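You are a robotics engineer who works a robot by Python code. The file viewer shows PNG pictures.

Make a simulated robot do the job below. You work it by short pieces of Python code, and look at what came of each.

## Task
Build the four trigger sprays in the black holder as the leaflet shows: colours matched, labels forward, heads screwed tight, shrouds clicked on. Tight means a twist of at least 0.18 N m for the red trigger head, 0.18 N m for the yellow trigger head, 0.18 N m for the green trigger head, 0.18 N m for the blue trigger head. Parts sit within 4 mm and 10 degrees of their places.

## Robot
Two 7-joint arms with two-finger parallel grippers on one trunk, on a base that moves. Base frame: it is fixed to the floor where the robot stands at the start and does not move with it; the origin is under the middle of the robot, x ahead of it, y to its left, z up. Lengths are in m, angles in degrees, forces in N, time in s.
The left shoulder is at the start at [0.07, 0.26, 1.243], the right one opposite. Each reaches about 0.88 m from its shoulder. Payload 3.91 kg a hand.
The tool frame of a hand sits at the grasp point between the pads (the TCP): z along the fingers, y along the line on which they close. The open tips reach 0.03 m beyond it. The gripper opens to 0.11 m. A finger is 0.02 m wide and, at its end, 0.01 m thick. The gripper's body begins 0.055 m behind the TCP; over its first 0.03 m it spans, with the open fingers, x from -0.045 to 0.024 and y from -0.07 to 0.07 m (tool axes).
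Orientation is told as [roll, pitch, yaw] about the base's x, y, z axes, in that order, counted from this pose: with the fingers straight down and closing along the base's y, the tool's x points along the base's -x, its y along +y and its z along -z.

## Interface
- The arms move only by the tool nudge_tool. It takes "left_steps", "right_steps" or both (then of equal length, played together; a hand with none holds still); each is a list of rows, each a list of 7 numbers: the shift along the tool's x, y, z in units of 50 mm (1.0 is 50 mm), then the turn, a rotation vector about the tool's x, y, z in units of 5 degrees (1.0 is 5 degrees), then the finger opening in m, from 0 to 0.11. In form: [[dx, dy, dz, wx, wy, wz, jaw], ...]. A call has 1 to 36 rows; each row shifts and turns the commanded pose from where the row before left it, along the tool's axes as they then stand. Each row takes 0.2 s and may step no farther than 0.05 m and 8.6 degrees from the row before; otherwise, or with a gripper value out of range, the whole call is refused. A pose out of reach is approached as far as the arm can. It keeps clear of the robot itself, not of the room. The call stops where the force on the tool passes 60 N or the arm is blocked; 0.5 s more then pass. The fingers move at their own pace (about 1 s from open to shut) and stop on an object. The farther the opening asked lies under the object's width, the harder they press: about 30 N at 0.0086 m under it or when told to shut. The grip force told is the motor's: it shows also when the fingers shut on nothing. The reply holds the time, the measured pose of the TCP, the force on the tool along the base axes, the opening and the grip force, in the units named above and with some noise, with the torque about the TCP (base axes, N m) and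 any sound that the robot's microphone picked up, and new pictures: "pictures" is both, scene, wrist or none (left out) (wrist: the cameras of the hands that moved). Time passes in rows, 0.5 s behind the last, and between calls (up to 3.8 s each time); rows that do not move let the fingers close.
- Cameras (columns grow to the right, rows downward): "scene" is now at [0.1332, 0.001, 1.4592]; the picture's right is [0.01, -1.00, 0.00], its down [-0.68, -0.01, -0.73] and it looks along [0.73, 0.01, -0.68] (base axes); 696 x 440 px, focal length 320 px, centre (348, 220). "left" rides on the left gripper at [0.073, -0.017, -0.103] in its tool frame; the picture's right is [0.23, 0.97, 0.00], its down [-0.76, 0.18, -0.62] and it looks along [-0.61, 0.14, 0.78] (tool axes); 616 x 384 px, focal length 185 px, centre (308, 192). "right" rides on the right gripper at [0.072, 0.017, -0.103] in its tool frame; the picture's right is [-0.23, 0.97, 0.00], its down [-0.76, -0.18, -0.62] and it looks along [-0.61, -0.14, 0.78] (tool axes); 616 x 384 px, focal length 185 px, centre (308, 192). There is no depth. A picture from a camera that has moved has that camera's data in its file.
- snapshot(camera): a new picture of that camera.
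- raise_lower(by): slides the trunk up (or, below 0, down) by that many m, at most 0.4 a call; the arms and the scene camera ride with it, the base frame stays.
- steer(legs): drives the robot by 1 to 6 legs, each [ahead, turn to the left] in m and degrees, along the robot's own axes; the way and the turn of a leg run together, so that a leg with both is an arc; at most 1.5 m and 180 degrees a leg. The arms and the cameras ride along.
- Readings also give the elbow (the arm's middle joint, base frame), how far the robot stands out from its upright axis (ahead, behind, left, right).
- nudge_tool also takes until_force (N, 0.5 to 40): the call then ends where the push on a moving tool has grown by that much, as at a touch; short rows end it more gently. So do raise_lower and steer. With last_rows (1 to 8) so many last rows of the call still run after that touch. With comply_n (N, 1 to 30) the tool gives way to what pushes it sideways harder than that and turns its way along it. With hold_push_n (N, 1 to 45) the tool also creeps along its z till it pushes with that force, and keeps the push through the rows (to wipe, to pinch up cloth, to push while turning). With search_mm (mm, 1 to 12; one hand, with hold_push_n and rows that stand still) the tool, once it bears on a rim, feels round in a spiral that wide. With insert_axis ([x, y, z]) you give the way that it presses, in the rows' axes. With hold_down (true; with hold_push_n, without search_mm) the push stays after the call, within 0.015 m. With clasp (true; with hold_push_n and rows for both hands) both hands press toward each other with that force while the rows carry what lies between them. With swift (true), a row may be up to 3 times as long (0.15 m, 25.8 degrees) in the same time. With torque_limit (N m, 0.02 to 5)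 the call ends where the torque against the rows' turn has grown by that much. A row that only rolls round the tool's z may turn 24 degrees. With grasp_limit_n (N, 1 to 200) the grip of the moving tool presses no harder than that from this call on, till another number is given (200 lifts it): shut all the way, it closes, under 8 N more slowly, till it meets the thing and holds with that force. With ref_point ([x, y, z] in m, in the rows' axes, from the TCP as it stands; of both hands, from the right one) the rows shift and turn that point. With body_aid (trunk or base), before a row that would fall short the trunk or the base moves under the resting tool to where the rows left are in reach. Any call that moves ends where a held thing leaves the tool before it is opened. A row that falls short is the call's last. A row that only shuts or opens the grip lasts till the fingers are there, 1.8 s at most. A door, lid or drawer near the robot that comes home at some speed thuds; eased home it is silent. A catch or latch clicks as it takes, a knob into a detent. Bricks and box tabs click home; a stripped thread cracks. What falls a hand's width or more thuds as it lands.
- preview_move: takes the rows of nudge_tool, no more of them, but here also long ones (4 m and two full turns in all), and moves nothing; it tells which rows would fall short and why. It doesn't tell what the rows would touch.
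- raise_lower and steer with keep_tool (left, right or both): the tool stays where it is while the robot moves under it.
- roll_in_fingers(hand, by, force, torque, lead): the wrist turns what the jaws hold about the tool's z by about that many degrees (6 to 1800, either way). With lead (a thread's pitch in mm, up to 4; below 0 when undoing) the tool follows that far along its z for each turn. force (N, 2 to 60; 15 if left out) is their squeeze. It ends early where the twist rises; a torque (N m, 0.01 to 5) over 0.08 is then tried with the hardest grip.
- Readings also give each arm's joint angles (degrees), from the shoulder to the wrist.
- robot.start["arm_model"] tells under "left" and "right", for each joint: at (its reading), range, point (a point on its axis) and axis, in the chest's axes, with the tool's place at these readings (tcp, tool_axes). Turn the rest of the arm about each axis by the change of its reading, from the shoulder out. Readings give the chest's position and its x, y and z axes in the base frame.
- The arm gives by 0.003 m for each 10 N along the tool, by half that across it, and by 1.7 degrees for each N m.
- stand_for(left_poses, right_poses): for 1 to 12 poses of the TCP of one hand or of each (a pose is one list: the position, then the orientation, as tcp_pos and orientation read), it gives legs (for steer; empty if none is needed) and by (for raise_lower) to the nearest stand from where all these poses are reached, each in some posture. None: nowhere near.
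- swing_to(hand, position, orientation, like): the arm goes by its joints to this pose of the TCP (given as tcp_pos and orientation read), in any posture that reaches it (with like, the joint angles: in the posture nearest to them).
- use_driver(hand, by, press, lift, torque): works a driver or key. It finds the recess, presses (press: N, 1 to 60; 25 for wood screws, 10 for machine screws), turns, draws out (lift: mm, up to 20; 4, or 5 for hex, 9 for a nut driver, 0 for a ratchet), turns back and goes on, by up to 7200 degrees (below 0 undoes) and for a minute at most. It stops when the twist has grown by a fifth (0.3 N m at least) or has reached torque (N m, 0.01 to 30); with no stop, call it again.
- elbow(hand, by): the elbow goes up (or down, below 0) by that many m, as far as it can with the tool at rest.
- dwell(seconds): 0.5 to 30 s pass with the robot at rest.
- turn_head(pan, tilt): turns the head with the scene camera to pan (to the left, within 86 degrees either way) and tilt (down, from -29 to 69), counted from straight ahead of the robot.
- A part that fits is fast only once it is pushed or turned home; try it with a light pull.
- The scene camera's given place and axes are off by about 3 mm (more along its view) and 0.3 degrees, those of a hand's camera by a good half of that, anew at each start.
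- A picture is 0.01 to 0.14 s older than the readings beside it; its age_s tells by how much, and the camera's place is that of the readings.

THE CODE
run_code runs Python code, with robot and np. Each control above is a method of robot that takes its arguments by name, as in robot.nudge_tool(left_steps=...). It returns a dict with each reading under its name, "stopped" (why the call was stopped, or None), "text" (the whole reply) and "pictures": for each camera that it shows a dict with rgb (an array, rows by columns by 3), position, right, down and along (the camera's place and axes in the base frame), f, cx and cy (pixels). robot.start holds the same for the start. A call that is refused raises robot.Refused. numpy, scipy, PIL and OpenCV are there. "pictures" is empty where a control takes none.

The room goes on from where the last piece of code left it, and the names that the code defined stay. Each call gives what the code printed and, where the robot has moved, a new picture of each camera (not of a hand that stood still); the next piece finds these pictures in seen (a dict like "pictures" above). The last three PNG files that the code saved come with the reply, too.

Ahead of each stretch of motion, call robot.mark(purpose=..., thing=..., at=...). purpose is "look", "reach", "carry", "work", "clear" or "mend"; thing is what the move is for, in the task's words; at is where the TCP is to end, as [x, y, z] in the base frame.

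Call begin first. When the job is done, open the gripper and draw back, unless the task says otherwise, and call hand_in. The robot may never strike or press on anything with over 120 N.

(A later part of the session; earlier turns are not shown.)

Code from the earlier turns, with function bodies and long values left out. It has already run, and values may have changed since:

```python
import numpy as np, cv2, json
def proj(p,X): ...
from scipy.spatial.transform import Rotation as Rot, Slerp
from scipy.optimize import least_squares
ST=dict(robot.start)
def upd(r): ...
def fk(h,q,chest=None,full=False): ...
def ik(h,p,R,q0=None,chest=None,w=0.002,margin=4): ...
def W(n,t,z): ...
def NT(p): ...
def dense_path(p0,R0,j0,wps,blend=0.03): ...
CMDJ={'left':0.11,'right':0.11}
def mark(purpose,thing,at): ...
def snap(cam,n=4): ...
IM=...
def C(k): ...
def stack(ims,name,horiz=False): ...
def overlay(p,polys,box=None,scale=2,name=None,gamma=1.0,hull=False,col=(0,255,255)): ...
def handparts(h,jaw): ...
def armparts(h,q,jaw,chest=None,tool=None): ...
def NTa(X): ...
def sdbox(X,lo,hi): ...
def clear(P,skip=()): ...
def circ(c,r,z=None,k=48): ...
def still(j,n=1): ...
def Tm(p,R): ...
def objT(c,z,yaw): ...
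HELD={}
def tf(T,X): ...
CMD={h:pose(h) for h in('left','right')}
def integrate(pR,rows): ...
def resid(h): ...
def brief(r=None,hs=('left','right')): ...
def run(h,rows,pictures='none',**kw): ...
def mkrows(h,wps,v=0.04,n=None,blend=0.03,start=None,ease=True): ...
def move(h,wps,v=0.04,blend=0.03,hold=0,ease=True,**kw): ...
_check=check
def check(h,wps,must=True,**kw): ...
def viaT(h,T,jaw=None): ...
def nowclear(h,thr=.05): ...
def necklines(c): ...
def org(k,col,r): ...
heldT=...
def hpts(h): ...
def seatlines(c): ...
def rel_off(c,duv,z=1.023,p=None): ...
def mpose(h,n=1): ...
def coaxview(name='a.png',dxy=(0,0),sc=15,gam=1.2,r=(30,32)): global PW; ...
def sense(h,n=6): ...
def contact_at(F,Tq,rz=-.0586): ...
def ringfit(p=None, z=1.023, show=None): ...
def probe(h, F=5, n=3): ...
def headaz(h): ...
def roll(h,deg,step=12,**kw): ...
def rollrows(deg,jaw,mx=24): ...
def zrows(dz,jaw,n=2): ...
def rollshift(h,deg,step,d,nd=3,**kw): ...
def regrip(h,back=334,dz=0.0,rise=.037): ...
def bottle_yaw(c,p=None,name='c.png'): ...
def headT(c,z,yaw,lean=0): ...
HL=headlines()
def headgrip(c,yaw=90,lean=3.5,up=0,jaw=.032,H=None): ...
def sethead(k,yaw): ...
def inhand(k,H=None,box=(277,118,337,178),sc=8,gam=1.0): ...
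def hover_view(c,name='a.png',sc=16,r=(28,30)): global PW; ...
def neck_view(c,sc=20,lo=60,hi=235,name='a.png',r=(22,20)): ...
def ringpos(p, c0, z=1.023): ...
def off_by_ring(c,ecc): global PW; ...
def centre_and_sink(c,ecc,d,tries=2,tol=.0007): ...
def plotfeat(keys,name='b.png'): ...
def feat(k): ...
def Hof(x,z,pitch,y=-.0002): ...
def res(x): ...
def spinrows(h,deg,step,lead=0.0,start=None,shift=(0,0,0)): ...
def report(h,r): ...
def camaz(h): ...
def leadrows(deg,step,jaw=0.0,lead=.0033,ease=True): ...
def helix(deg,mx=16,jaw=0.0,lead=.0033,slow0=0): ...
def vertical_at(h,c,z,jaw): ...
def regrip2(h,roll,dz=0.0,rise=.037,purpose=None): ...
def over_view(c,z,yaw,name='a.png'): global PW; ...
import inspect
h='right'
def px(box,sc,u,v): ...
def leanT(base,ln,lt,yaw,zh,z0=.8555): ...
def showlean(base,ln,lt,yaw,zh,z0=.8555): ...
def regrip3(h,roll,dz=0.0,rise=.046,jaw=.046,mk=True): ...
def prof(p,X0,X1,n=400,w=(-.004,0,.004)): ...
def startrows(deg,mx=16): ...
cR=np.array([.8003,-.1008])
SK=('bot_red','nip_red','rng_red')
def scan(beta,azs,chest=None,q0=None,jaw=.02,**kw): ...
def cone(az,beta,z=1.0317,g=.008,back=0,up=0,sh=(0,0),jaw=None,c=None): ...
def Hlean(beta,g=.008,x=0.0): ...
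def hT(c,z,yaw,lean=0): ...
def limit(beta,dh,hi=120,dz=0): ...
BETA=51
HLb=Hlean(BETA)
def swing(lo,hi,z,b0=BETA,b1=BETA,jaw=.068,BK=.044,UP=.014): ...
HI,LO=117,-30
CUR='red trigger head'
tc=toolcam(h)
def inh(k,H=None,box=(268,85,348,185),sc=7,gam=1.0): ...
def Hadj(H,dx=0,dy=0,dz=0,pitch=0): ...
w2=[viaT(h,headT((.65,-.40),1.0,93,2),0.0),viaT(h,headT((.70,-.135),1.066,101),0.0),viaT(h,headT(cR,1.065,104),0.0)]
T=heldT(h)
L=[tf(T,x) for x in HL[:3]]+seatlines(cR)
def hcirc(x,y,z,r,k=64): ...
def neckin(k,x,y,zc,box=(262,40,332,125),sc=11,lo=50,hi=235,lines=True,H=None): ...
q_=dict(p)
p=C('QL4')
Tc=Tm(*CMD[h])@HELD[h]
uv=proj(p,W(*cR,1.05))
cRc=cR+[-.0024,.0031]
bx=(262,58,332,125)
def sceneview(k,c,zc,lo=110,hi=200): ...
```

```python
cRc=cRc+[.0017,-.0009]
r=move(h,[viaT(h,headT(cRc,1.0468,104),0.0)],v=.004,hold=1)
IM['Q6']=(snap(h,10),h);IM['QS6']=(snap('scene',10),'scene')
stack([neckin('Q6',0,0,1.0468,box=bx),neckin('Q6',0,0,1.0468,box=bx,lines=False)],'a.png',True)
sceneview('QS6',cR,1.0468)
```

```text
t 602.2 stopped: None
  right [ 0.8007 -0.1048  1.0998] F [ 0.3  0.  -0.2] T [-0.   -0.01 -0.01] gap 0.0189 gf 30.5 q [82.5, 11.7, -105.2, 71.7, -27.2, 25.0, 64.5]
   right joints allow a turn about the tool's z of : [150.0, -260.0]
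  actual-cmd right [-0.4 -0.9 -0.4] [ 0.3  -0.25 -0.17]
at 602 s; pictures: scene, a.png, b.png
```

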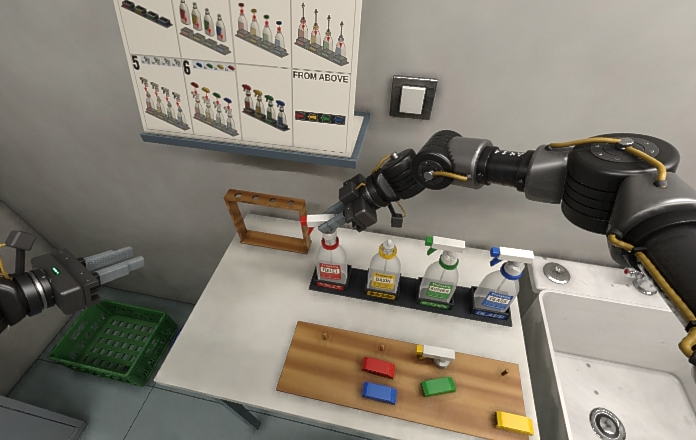

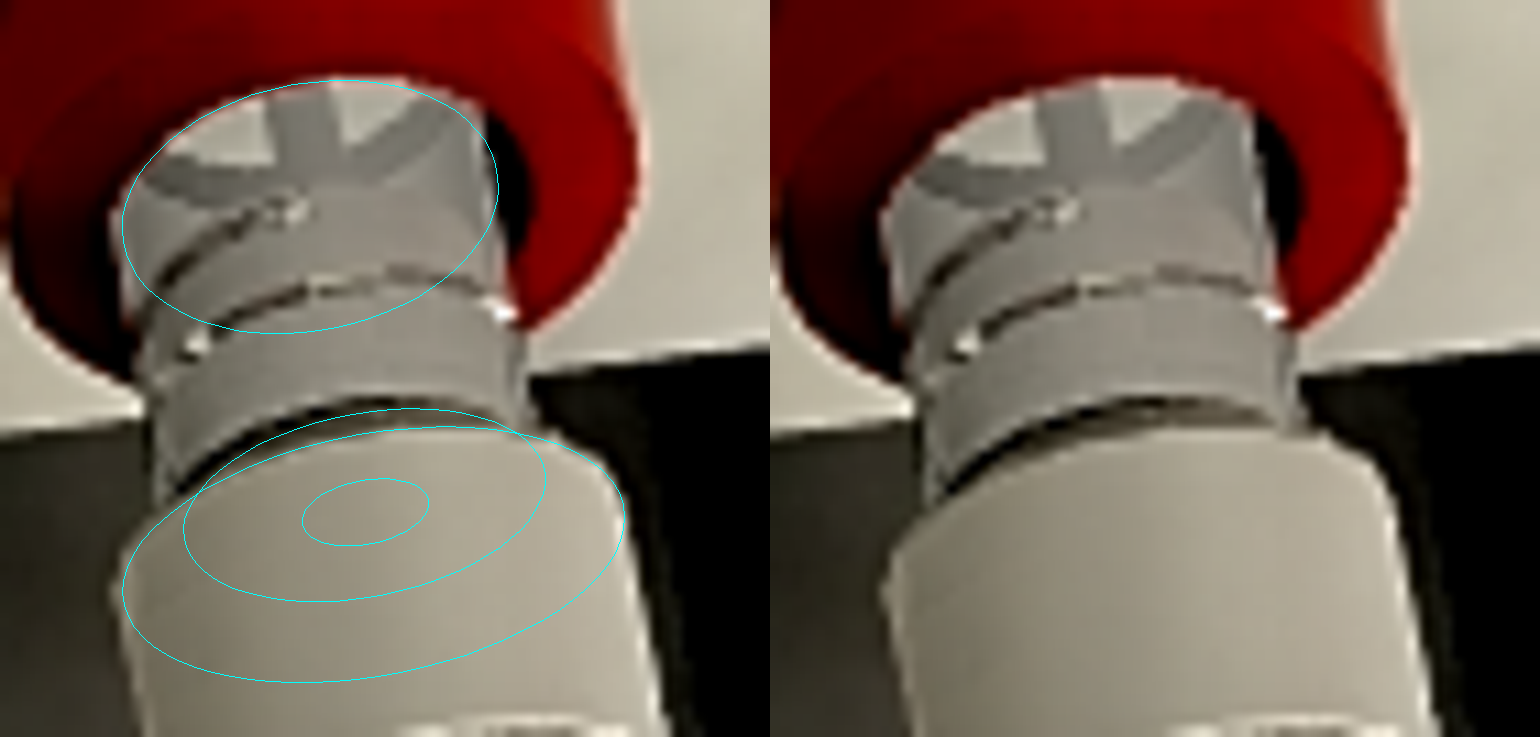

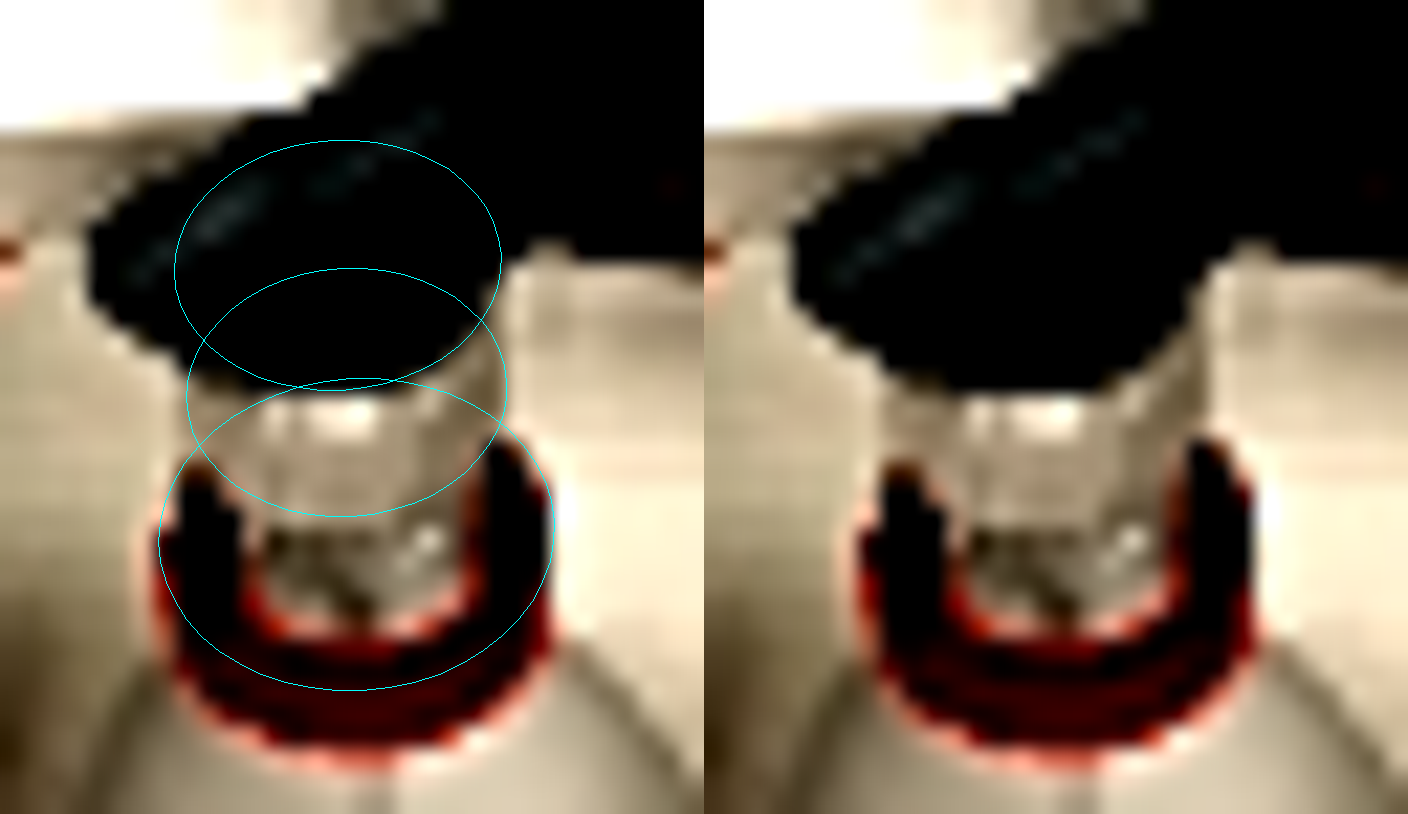

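```python
cRc=cRc+[.0004,.0002]
r=move(h,[viaT(h,headT(cRc,1.0455,104),0.0),viaT(h,headT(cRc,1.029,104),0.0)],v=.003,blend=.001,until_force=2.5);report(h,r)
Tc=Tm(*CMD[h])@HELD[h];print(NT(Tc[:3,3]))
IM['Q7']=(snap(h,10),h)
stack([neckin('Q7',0,0,Tc[2,3],box=bx),neckin('Q7',0,0,1.0468,box=bx,lines=False)],'a.png',True)
```

```text
t 604.3 stopped: stopped in row 8 (right hand): the force on the tool changed by as much as was asked; the commanded pose now lies on the row's line, as far along as the tool got
  right [ 0.8004 -0.1052  1.0855] F [-0.2 -0.2  0.9] T [0.01 0.05 0.01] gap 0.0189 gf 29.7 q [81.1, 11.1, -105.6, 70.0, -26.8, 25.4, 63.3]
   right joints allow a turn about the tool's z of : [150.0, -260.0]
   stopped in row 8 (right hand) : the force on the tool changed by as much as was asked; the commanded pose now lies on the row's line, as far along as the tool got
  (on the line) actual-cmd right [-0.9  0.3  0. ] [ 0.3  -0.25 -0.1 ]
nozzle az 103.9 head [ 0.7993 -0.0978  1.0333] tcp z 1.0855 Tz 0.01
[ 0.8    -0.0984  1.0332]
at 604 s; pictures: scene, right, a.png
```

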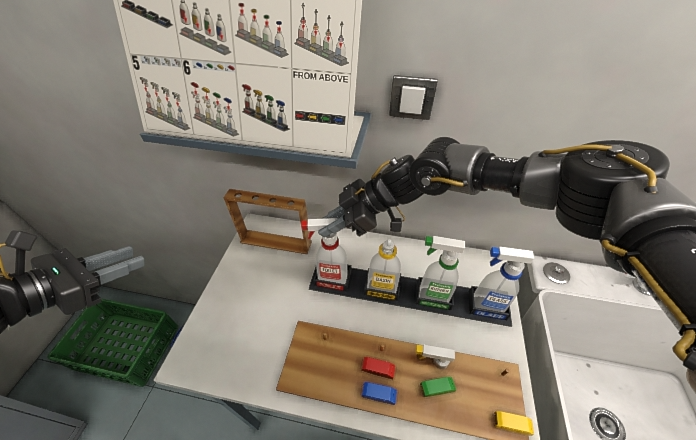

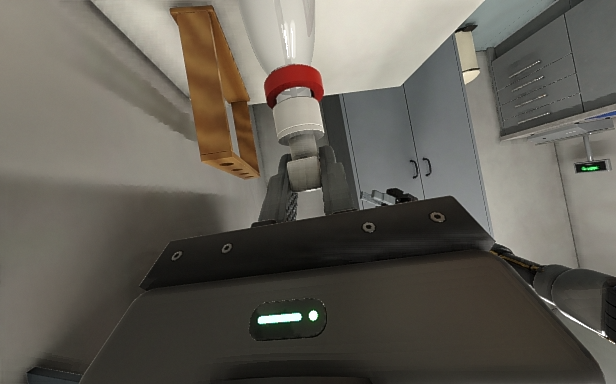

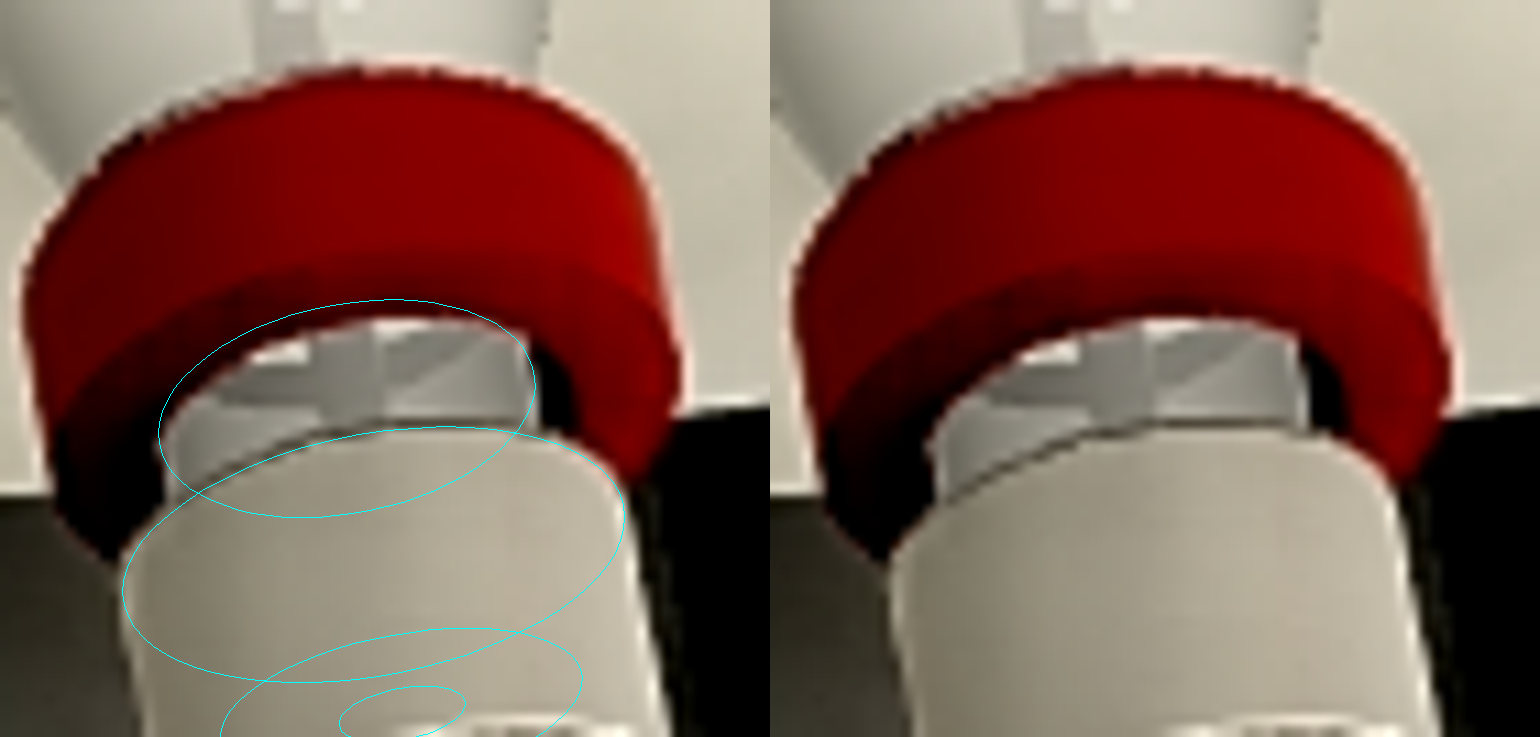

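```python
HELD[h]=Hadj(HELD[h],dx=-.0022,dz=-.0014);Tc=Tm(*CMD[h])@HELD[h];print(NT(Tc[:3,3]))
def conerows(h,angs,c,lead=.0033,start=None,dz0=0.0):
    p,R=start or CMD[h];o=W(c[0],c[1],0);rows=[];pc,Rc=p,R
    for a in np.cumsum(angs):
        Q=Rot.from_euler('z',-a,degrees=True).as_matrix();pn=o+Q@(p-o)-[0,0,lead*a/360+dz0];Rn=Q@R
        rows.append([*map(float,Rc.T@(pn-pc)/.05),*map(float,np.degrees(Rot.from_matrix(Rc.T@Rn).as_rotvec())/5),0.0]);pc,Rc=pn,Rn
    return rows
def spread(deg,first=(),mx=8.4):
    a=list(first);n=int(np.ceil((deg-sum(a))/mx+.5));w=np.ones(n);w[-1]=.5;return a+list((deg-sum(a))*w/w.sum())
cRa=NT(Tc[:3,3])[:2]
rows=conerows(h,spread(134,(2,2,3,3,4,6)),cRa)
print(robot.preview_move(right_steps=rows)['text'][:300])
mark('work',CUR,integrate(CMD[h],rows)[0])
r=run(h,conerows(h,[0],cRa,dz0=.001)+still(0.0,3));print(r[h+'_mean force'])
```

```text
[ 0.8005 -0.1005  1.0318]
every row is in reach
t 605.3 stopped: None
  right [ 0.8004 -0.1051  1.0855] F [-0.4 -1.6  1.1] T [ 0.03 -0.01  0.01] gap 0.0189 gf 30.3 q [81.1, 11.0, -105.6, 69.9, -26.8, 25.5, 63.3]
   right_mean force : [-0.07, -0.15, 0.64]
   right joints allow a turn about the tool's z of : [150.0, -260.0]
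  actual-cmd right [-0.8  0.5  1. ] [ 0.29 -0.2  -0.09]
[-0.07, -0.15, 0.64]
at 605 s; pictures: scene
```

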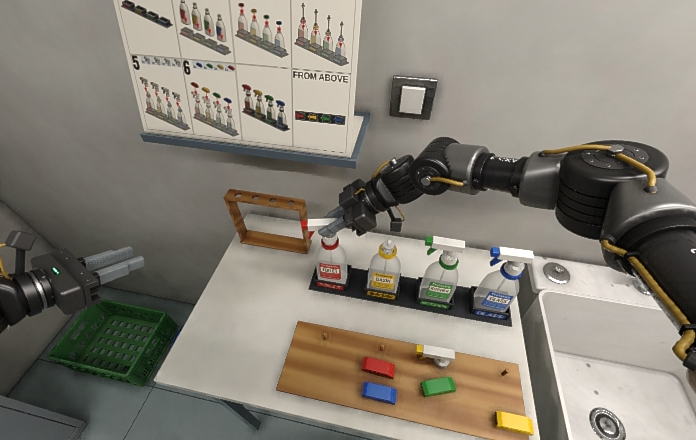

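```python
r=run(h,conerows(h,[0],cRa,dz0=.0011)+still(0.0,3));print(r[h+'_mean force'])
```

```text
t 606.2 stopped: None
  right [ 0.8006 -0.1052  1.0854] F [ 0.7 -0.5  4.5] T [-0.04  0.03  0.05] gap 0.0189 gf 30.0 q [81.0, 11.0, -105.6, 69.7, -26.8, 25.6, 63.2]
   right_mean force : [0.27, -0.71, 4.58]
   right joints allow a turn about the tool's z of : [150.0, -260.0]
  actual-cmd right [-0.8  0.4  2. ] [ 0.34 -0.2  -0.07]
[0.27, -0.71, 4.58]
at 606 s; pictures: scene
```

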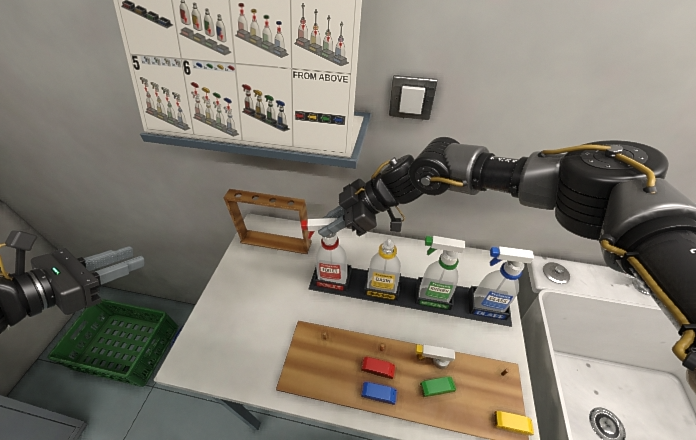

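```python
rows=conerows(h,spread(134,(2,2,3,3,4,6)),cRa)
r=run(h,rows,until_force=10);report(h,r)
print(r['right_elbow'])
IM['Q8']=(snap(h,8),h);IM['QS8']=(snap('scene',8),'scene')
stack([neckin('Q7',0,0,1.0317,box=(255,20,345,190),sc=5,lo=0,hi=255),neckin('Q8',0,0,1.0305,box=(255,20,345,190),sc=5,lo=0,hi=255)],'a.png',True)
Tc=Tm(*CMD[h])@HELD[h]
overlay(C('QS8'),[tf(Tc,x) for x in HL]+seatlines(cR),(290,190,380,300),8,'b.png',1.0)
```

```text
t 611.7 stopped: None
  right [ 0.7971 -0.0982  1.0837] F [-0.5  0.1  6.2] T [-0.17 -0.22  0.03] gap 0.0189 gf 29.7 q [54.3, -15.5, -75.5, 65.1, -3.4, -110.2, 104.2]
   right joints allow a turn about the tool's z of : [110.0, -80.0]
  actual-cmd right [-0.9 -0.5  0.9] [-0.02 -0.05  0.03]
nozzle az -30.0 head [ 0.7997 -0.1011  1.0295] tcp z 1.0837 Tz 0.03
[0.6762, -0.14, 1.2019]
at 612 s; pictures: scene, right, a.png, b.png
```

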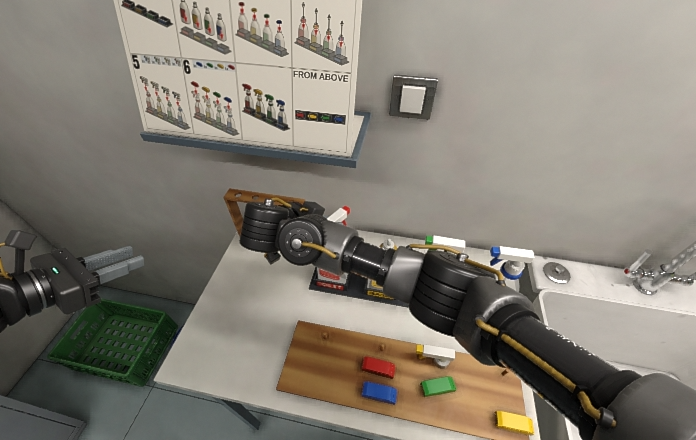

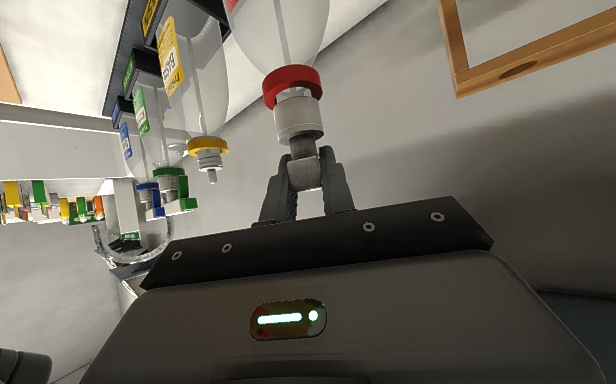

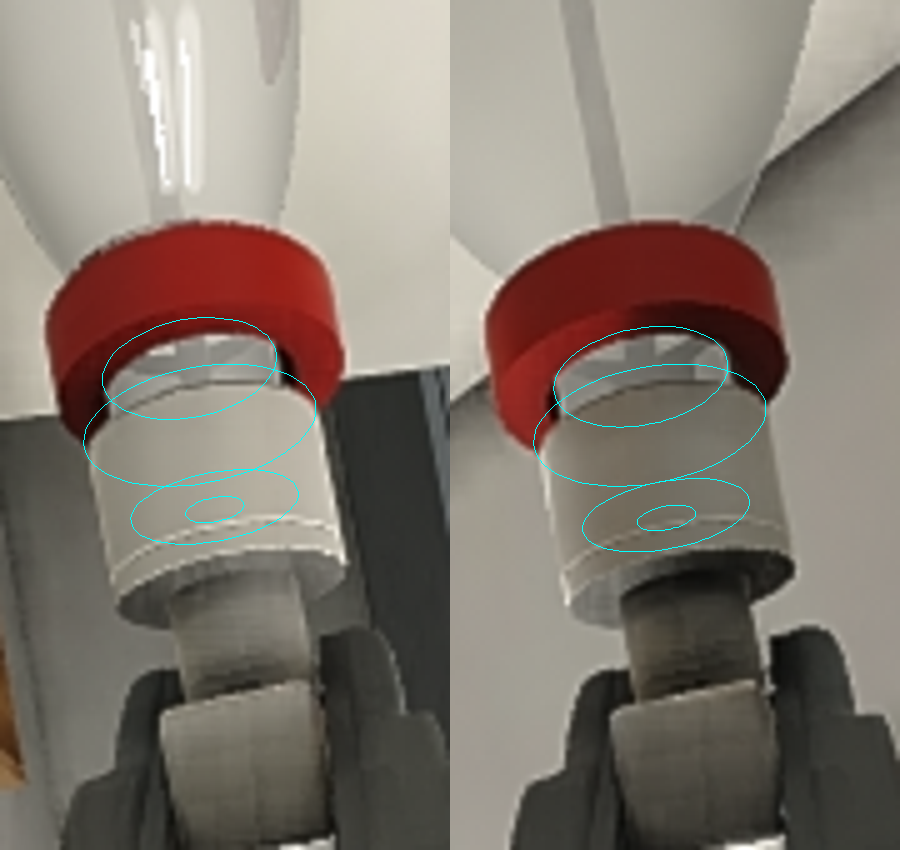

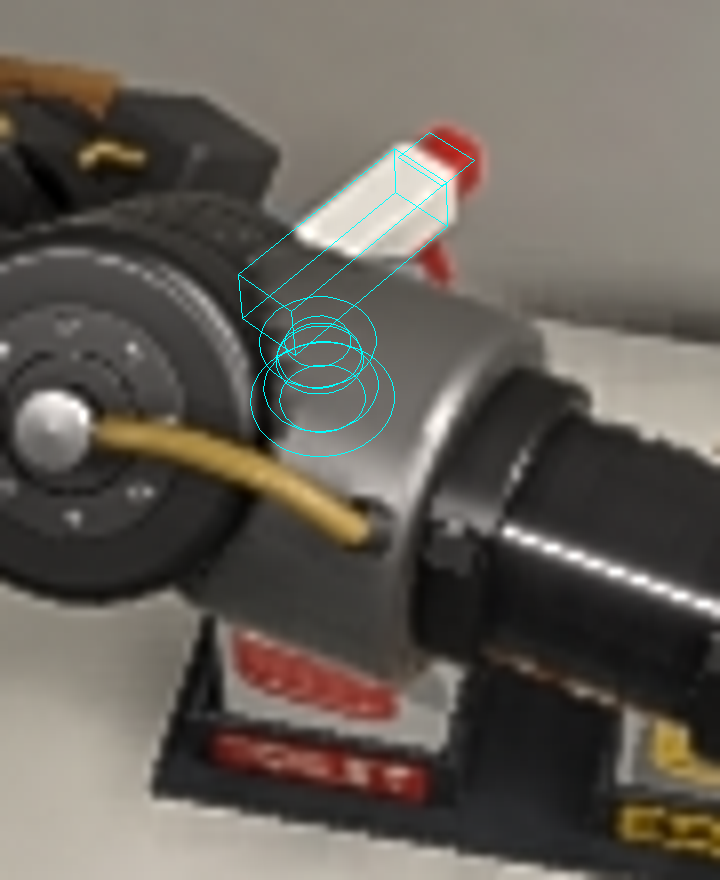

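```python
cRa=np.array([.8005,-.0992])
def swing(lo,hi,z,b0=BETA,b1=BETA,jaw=.068,BK=.044,UP=.014,c=None):
    w=[cone(lo+2,b0,z,back=.018,up=.006,jaw=jaw,c=c)]
    azs=np.linspace(lo+10,hi-8,8)
    for i,a in enumerate(azs):
        s=np.clip((a-30)/40,0,1)*.018
        w.append(cone(a,b0+(b1-b0)*i/7,z,back=BK,up=UP,jaw=jaw,sh=(-s,0),c=c))
    w+=[cone(hi,b1,z,back=.038,up=.012,jaw=jaw,c=c,sh=(-.002,0))]
    return w
def barclear(wps,yaw,z,c,start=None,blend=.008):
    pp,RR,jj=dense_path(*(start or CMD[h]),CMDJ[h],wps,blend);Ti=np.linalg.inv(objT(c,z,yaw));out=[]
    for i in range(0,len(pp),8):
        Pp=handparts(h,jj[i]);X=tf(Ti,pp[i]+np.r_[Pp['f1'],Pp['f2'],Pp['body']]@RR[i].as_matrix().T)
        out.append(min(sdbox(X,[-.0185,-.01,.0395],[.062,.01,.059]).min(),sdbox(X,[-.017,-.017,0],[.017,.017,.022]).min(),sdbox(X,[.02,-.007,0],[.048,.007,.04]).min()))
    return np.round(np.array(out)*1000).astype(int)
zR=1.0312
sw=swing(LO,HI,zR,c=cRa)
CMDJ[h]=.05
print(barclear(sw+[cone(HI,BETA,zR,jaw=.068,c=cRa)],-30,zR,cRa))
q=check(h,sw+[cone(HI,BETA,zR,jaw=.068,c=cRa)],skip=SK,blend=.008)
print(len(mkrows(h,sw,.047,blend=.008)))
```

```text
[ 8 14 20 22 23 22 22 21 22 23 24 24 23 23 23 23 23 23 23 22 22 22 23 23 23 23 23 23 23 23 23 23 23 24 24 24 24 25 25 25 25 25 25 26 26 26 26 26 26 26 26 27 27
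 26 26 26 26 25 25 25 24 24 24 24 23 23 22 22 21 21 20 20 19 18 18 17 16 16 15 14 13 12 12 11 11 10 10 10 10 10 10 10 10 10 10 10 10 10 10 10 10 10 10 10 10  9
  8  7  7  7  8  8  6  5  4  5]
 near: {'shelf': (17, 'motor', 0.92), 'wall': (33, 'j5', 0.95), 'switch': (23, 'j5', 0.98), 'nip_yellow': (35, 'cam', 1.0), 'leaflet': (34, 'motor', 0.92)} ikerr 2.2 q [ 74.  -5. -68.  25. -78.  23.   7.]
   every row is in reach
20
at 612 s; pictures: scene
```

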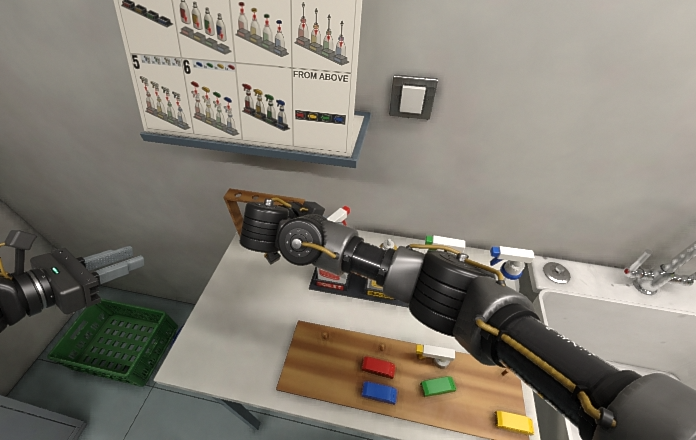

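```python
sw=swing(LO,HI,zR,c=cRa,jaw=.076)
CMDJ[h]=0.0
mark('reach',CUR,cone(HI,BETA,zR,c=cRa)[0])
r=run(h,still(.06,1))
r=move(h,sw[:-2],v=.045,blend=.008)
print(r['right_elbow']);nowclear(h)
q=check(h,sw[-2:]+[cone(HI,BETA,zR,jaw=.076,c=cRa)],skip=SK,blend=.008)
print(barclear(sw[-2:]+[cone(HI,BETA,zR,jaw=.076,c=cRa)],-30,zR,cRa))
IM['Q9']=(snap(h,8),h);IM['QS9']=(snap('scene',8),'scene')
Tc=objT(cRa,1.0305,-30)
overlay(C('Q9'),[tf(Tc,x) for x in HL]+seatlines(cRa),(240,30,380,190),6,'a.png',1.0)
overlay(C('QS9'),[tf(Tc,x) for x in HL]+seatlines(cRa),(290,190,380,300),8,'b.png',1.0)
```

```text
t 612.9 stopped: None
  right [ 0.7971 -0.0982  1.0836] F [-0.2  0.2 -0.4] T [-0.02 -0.02 -0.04] gap 0.0603 gf 0.1 q [54.3, -15.5, -75.6, 65.0, -3.3, -110.3, 104.2]
   right_mean force : [-0.24, 0.27, 0.09]
   right joints allow a turn about the tool's z of : [110.0, -90.0]
  actual-cmd right [-0.8 -0.5  0.8] [-0.09 -0.08  0.  ]
t 615.6 stopped: None
  right [ 0.767  -0.1272  1.1263] F [0.9 0.6 0. ] T [ 0.02 -0.01 -0.01] gap 0.0763 gf 0.0 q [23.2, -9.5, -23.6, 108.2, -44.7, -79.2, 39.2]
   right hand out of reach, approached as far as the arm can : row 11 (row 11: the arm would meet the robot's body; short by 0.002 m and 3.0 degrees)
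   right joints allow a turn about the tool's z of : [0.0, -330.0]
  (re-based) right (array([-17.6,  13.1,   0.7]), array([ -0.06,  -0.11, -48.17]))
[0.5899, -0.2414, 1.0753]
{'shelf': (48, 'body')}
 near: {'shelf': (17, 'motor', 0.83), 'switch': (23, 'j5', 0.93), 'nip_yellow': (35, 'cam', 1.0), 'leaflet': (33, 'motor', 0.88)} ikerr 2.8 q [ 73.  -5. -67.  27. -78.  21.   7.]
   every row is in reach
[28 27 26 25 24 23 22 22 21 20 19 18 17 16 15 15 14 13 12 12 11 11 11 11 10 10 10 10 10 10 10 10 10 10 10 10 10 10 10 10 10 10 10 10 10 10 10 10 10 10  9  8  8
  9 11 11 10  9  9  7  6]
at 616 s; pictures: scene, right, a.png, b.png
```

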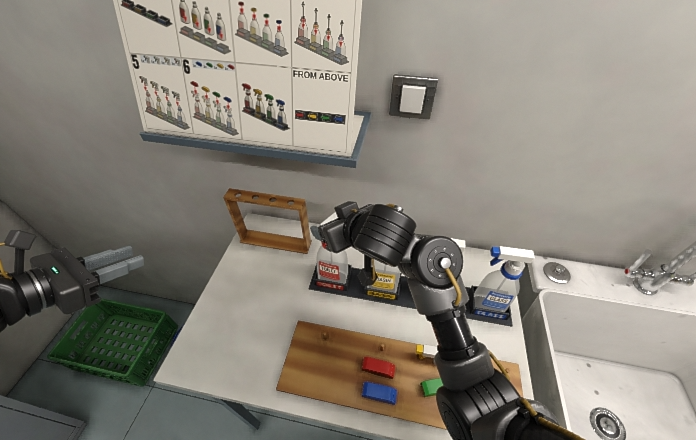

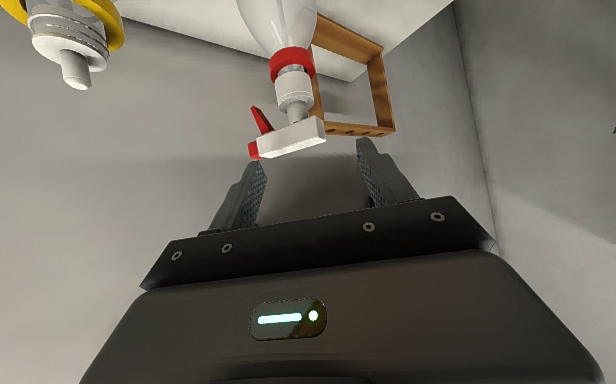

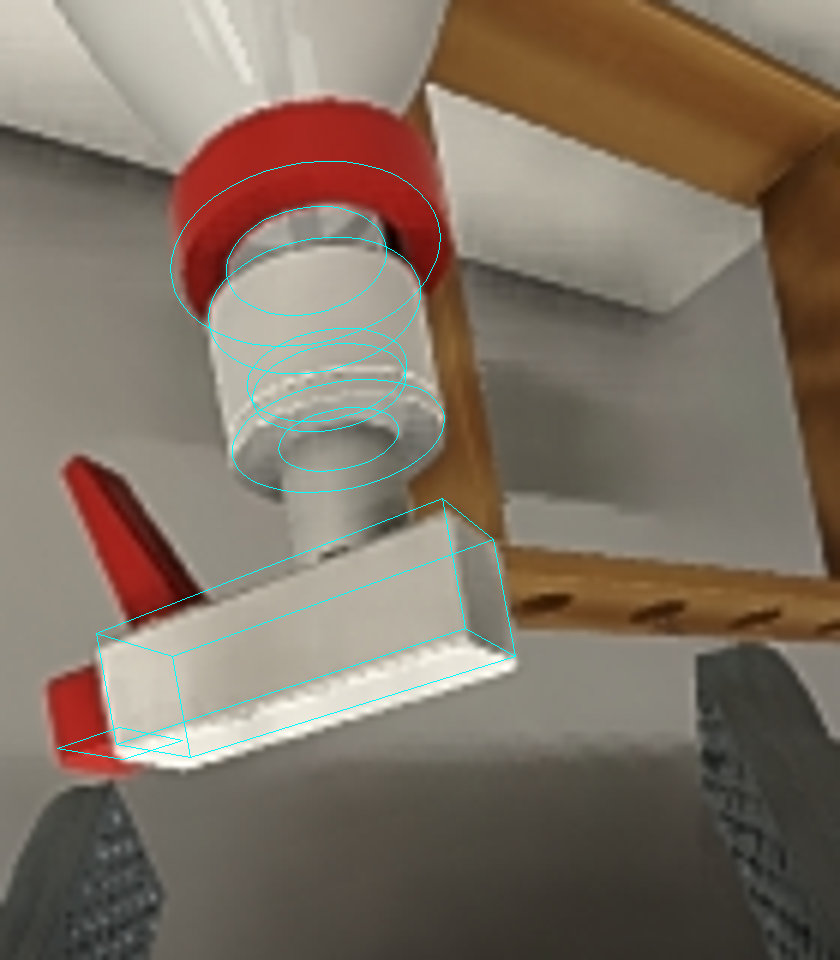

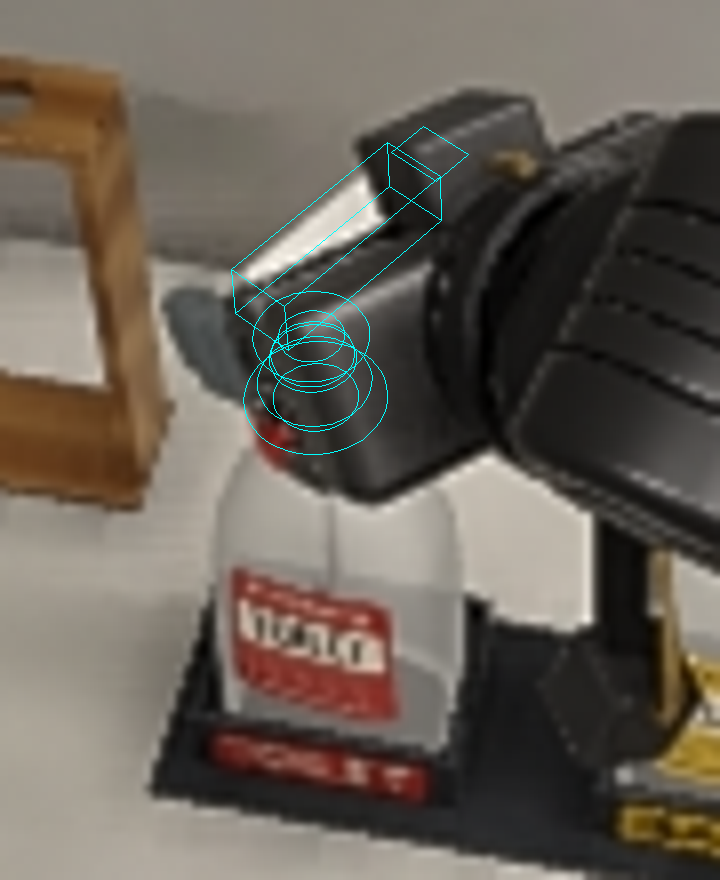

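```python
p0,R0=CMD[h];qn=np.array(ST['right_joint angles'])
qq=qn.copy()
for q3 in (-23,-40,-55,-70,-85,-95):
    def f_(x):
        a,B=fk(h,x);return np.r_[(a-p0)*100,Rot.from_matrix(B@R0.T).as_rotvec()*20,(x[2]-q3)*.1,.001*(x-qq)]
    qq=least_squares(f_,qq).x;a,A,pts,ax=fk(h,qq,None,True)
    cl=clear(armparts(h,qq,.076,None,(p0,R0)),SK)
    print(np.round(qq),np.round(NTa(np.array(pts[3:4])),3),{k:(round(v*1000),pk) for k,(v,pk) in cl.items() if v<.06})
    if q3==-85: q85=qq.copy()
def swing(lo,hi,z,b0=BETA,b1=BETA,jaw=.076,UP=.041,c=None,n=9):
    w=[cone(lo+1,b0,z,up=.02,jaw=jaw,c=c)]
    for i,a in enumerate(np.linspace(lo+6,hi-3,n)):
        s=np.clip((a-20)/40,0,1)*np.clip((hi-a)/20,0,1)*.012
        w.append(cone(a,b0+(b1-b0)*i/(n-1),z,up=UP,jaw=jaw,sh=(-s,0),c=c))
    return w+[cone(hi,b1,z,up=UP-.006,jaw=jaw,c=c)]
sw=swing(LO,HI,zR,c=cRa)
print([round(camaz_) for camaz_ in [np.degrees(np.arctan2(*NT(w[1][:,2])[1::-1])) for w in sw]],np.degrees(np.arctan2(*NT(R0[:,2])[1::-1])))
q=q85.copy()
for w in sw[6:]+[cone(HI,BETA,zR,jaw=.076,c=cRa)]:
    q,e,er=ik(h,w[0],w[1],q,None,margin=1);cl=clear(armparts(h,q,.076,None,w[:2]),SK)
    print(round(e*1000,1),np.round(q).astype(int),{k:(round(v*1000),pk) for k,(v,pk) in cl.items() if v<.04})
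print('from the stroke end')
q=np.array([54.3,-15.5,-75.5,65.1,-3.4,-110.2,104.2])
q=_check(h,sw+[cone(HI,BETA,zR,jaw=.076,c=cRa)],skip=SK,blend=.008,start=cone(LO,BETA,zR,c=cRa)[:2],q0=q,pv=False)
print(barclear(sw+[cone(HI,BETA,zR,jaw=.076,c=cRa)],-30,zR,cRa,start=cone(LO,BETA,zR,c=cRa)[:2]))
```

```text
[ 23. -10. -23. 108. -43. -80.  37.] [[ 0.491 -0.397  1.073]] {'shelf': (48, 'body')}
[ 39.   3. -40. 106. -67. -71.  85.] [[ 0.59  -0.461  1.125]] {'shelf': (48, 'body')}
[ 50.   9. -55. 106. -64. -65. 100.] [[ 0.636 -0.491  1.172]] {'shelf': (48, 'body')}
[ 60.  12. -70. 107. -59. -60. 111.] [[ 0.671 -0.507  1.227]] {'shelf': (48, 'body')}
[ 71.  14. -85. 108. -52. -56. 121.] [[ 0.696 -0.508  1.286]] {'shelf': (48, 'body')}
[ 79.  13. -95. 108. -47. -53. 128.] [[ 0.707 -0.502  1.328]] {'shelf': (48, 'body')}
[-29, -24, -7, 10, 28, 45, 62, 79, 97, 114, 117] 42.29796564097164
0.0 [ 72  17 -85  99 -38 -32  93] {'shelf': (22, 'body'), 'leaflet': (38, 'body')}
0.0 [ 74  18 -86  92 -37 -11  79] {'shelf': (17, 'motor'), 'leaflet': (34, 'motor')}
0.0 [ 77  16 -89  81 -40  10  65] {'shelf': (14, 'motor'), 'leaflet': (28, 'motor')}
0.0 [ 83   8 -98  62 -42  36  51] {'shelf': (10, 'j7'), 'leaflet': (27, 'motor')}
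0.0 [  84    6 -101   58  -42   41   47] {'shelf': (14, 'j7'), 'leaflet': (31, 'j7')}
0.0 [  81    4 -103   54  -40   42   45] {'shelf': (31, 'j6'), 'nip_yellow': (35, 'cam'), 'bot_yellow': (39, 'cam')}
from the stroke end
 near: {'shelf': (11, 'j7', 0.93), 'switch': (24, 'j5', 0.99), 'nip_yellow': (35, 'cam', 1.0), 'leaflet': (27, 'motor', 0.88)} ikerr 0.0 q [ 73.  -6. -65.  24. -80.  20.   5.]
[22 25 28 27 27 27 28 28 28 27 27 27 26 26 25 25 24 24 23 23 22 22 21 20 20 19 19 18 17 17 16 16 15 14 14 13 13 12 12 11 11 11 10 10 10 10  9  9  9  9  9  9  9
  9  9  9  9  9  9  9  9  9  9  9  9  9  9  9  9  9  9  9  9  9  9  9 10 10 10 10 11 11 12 12 13 13 14 14 15 15 16 16 17 17 18 18 19 20 20 21 22 22 23 24 24 24
 24 23 22 20 20 19 15 10  6]
at 616 s; pictures: none, as the robot has not moved
```

```python
def swing(lo,hi,z,b0=BETA,b1=BETA,jaw=.076,UP=.041,c=None,n=9,db=0,sn=.012,BK=.0,st=0):
    w=[cone(lo+1,b0,z,up=.02,jaw=jaw,c=c)]
    for i,a in enumerate(np.linspace(lo+6,hi-3,n)):
        u=i/(n-1);s=np.clip((a-20)/40,0,1)*np.clip((hi-a)/20,0,1)*sn;bump=np.sin(np.pi*min(1,u/.75))
        k=np.clip((a-40)/40,0,1)
        w.append(cone(a,b0+(b1-b0)*u+db*bump,z,up=UP-k*BK*.63,back=k*BK,jaw=jaw,sh=(-s,st*bump),c=c))
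    return w+[cone(hi,b1,z,up=UP-.006-BK*.63,back=BK,jaw=jaw,c=c)]
def trace(wps,start,q,step=12):
    pp,RR,jj=dense_path(*start,.076,wps,.008);Q=[]
    for i in list(range(0,len(pp),step))+[len(pp)-1]:
        q,e,er=ik(h,pp[i],RR[i].as_matrix(),q,None,margin=2,w=.004);Q.append(q)
    return np.array(Q)
qe=np.array([54.3,-15.5,-75.5,65.1,-3.4,-110.2,104.2]);s0=cone(LO,BETA,zR,c=cRa)[:2]
for db in (-20,0,12,24):
    for st in (0,):
        Q=trace(swing(LO,HI,zR,c=cRa,db=db,st=st,BK=.02),s0,qe,20)
        print(db,st,'max q3',round(Q[:,2].max()),'mid',np.round(Q[len(Q)//2]).astype(int),'end',np.round(Q[-1]).astype(int))
```

```text
-20 0 max q3 -19 mid [ 29 -21 -22  95 -10 -97   0] end [  39  -21  -19   79   70 -113 -137]
0 0 max q3 -23 mid [ 35  -3 -35 100 -49 -72  59] end [ 74  -1 -61  33 -82  17  11]
12 0 max q3 -73 mid [ 71  16 -96 105 -14 -55  94] end [  87    7 -110   60  -31   45   55]
24 0 max q3 -73 mid [  94   -1 -145  104   29  -62  110] end [  96    2 -145   62   21   46   91]
at 616 s; pictures: none, as the robot has not moved
```

```python
sw=swing(LO,HI,zR,c=cRa,db=12,BK=.025)
_check(h,sw[6:]+[cone(HI,BETA,zR,jaw=.076,c=cRa)],skip=SK,blend=.008,start=CMD[h],q0=q85,pv=False)
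print(barclear(sw[6:]+[cone(HI,BETA,zR,jaw=.076,c=cRa)],-30,zR,cRa))
mark('mend',CUR,CMD[h][0])
r=upd(robot.elbow(hand=h,by=.22));brief(r,(h,));print(r['right_elbow'],resid(h))
q=check(h,sw[6:]+[cone(HI,BETA,zR,jaw=.076,c=cRa)],skip=SK,blend=.008)
```

```text
near: {'shelf': (14, 'motor', 0.82), 'nip_yellow': (35, 'cam', 1.0), 'leaflet': (27, 'motor', 0.87)} ikerr 0.0 q [  81.    4. -105.   54.  -38.   42.   47.]
[28 26 24 22 20 18 17 15 13 12 11 10 10 10  9  9  9  9 10 10 10 10 10 10  9  9  9  9  9  9  9  9  9  9  9  9  9  9  9  9  9  9  9 10 10 11 11 12 13 13 14 15 16
 17 17 17 16 14 12 11  8  6]
t 617.8 stopped: None
  right [ 0.7669 -0.1255  1.1276] F [-0.1  0.3 -0.8] T [-0.02  0.03 -0.02] gap 0.0763 gf 0.0 q [72.8, 13.7, -87.8, 107.6, -49.8, -55.6, 121.9]
[0.8166, -0.2856, 1.2969] (array([-0.2, -0.5,  0.4]), array([ 0.11, -0.05, -0.19]))
 near: {'shelf': (14, 'motor', 0.82), 'nip_yellow': (35, 'cam', 1.0), 'leaflet': (27, 'motor', 0.87)} ikerr 0.0 q [  82.    4. -107.   55.  -35.   43.   49.]
   every row is in reach
at 618 s; pictures: scene
```

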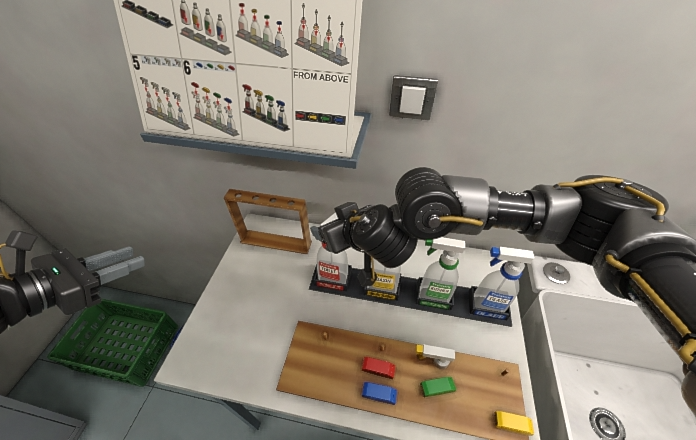

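```python
def swing(lo,hi,z,b0=BETA,b1=BETA,jaw=.076,UP=.041,c=None,n=9,db=12,BK=.03,db2=5):
    w=[cone(lo+1,b0,z,up=.02,jaw=jaw,c=c)]
    for i,a in enumerate(np.linspace(lo+6,hi-3,n)):
        u=i/(n-1);bump=np.sin(np.pi*min(1,u/.75));k=np.clip((a-40)/40,0,1)
        w.append(cone(a,b0+(b1-b0)*u+db*bump+db2*k,z,up=UP-k*BK*.63,back=k*BK,jaw=jaw,sh=(-.008*k*(i<n-1),0),c=c))
    return w+[cone(hi,b1+db2*.6,z,up=UP-.008-BK*.63,back=BK,jaw=jaw,c=c)]
sw=swing(LO,HI,zR,c=cRa)
q=check(h,sw[6:]+[cone(HI,BETA,zR,jaw=.076,c=cRa)],skip=SK,blend=.008)
print(barclear(sw[6:]+[cone(HI,BETA,zR,jaw=.076,c=cRa)],-30,zR,cRa))
mark('reach',CUR,cone(HI,BETA,zR,c=cRa)[0])
r=move(h,sw[6:],v=.04,blend=.008);nowclear(h)
IM['Q9']=(snap(h,8),h);IM['QS9']=(snap('scene',8),'scene')
Tc=objT(cRa,1.0305,-30)
def cmdcam(k):
    p=dict(IM[k][0]);P0,R0=CMD[h];p['position']=P0+R0@tc['position']
    for a in('right','down','along'): p[a]=R0@tc[a]
    return p
overlay(cmdcam('Q9'),[tf(Tc,x) for x in HL]+seatlines(cRa),(230,30,370,200),6,'a.png',1.0)
overlay(C('QS9'),[tf(Tc,x) for x in HL]+seatlines(cRa),(290,190,380,300),8,'b.png',1.0)
```

```text
near: {'shelf': (23, 'motor', 0.86), 'switch': (35, 'j6', 0.91), 'nip_yellow': (35, 'cam', 1.0), 'top_green': (33, 'cam', 0.66)} ikerr 0.0 q [  83.    5. -110.   56.  -31.   44.   52.]
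   every row is in reach
[28 26 24 22 20 18 16 15 13 11 10 10  9  9  9  9  9  9  9  9  9  9  9  9  9  9  9  8  8  8  8  8  8  8  8  8  8  8  8  8  8  8  8  8  9  9 10 10 11 12 12 13 14
 15 15 15 13 12 11  9  8  8]
t 620.7 stopped: None
  right [ 0.8157 -0.1262  1.1155] F [0.1 1.2 0. ] T [-0.    0.02 -0.03] gap 0.0763 gf 0.2 q [84.3, 8.7, -107.6, 58.3, -31.6, 46.8, 51.3]
   right joints allow a turn about the tool's z of : [170.0, -260.0]
  actual-cmd right [ 1.6  0.1 -0.8] [ 0.13 -0.16 -0.09]
{'shelf': (27, 'motor'), 'wall': (50, 'j6'), 'switch': (32, 'j6'), 'nip_red': (44, 'f1'), 'leaflet': (41, 'motor'), 'bot_red': (49, 'f1')}
at 621 s; pictures: scene, right, a.png, b.png
```

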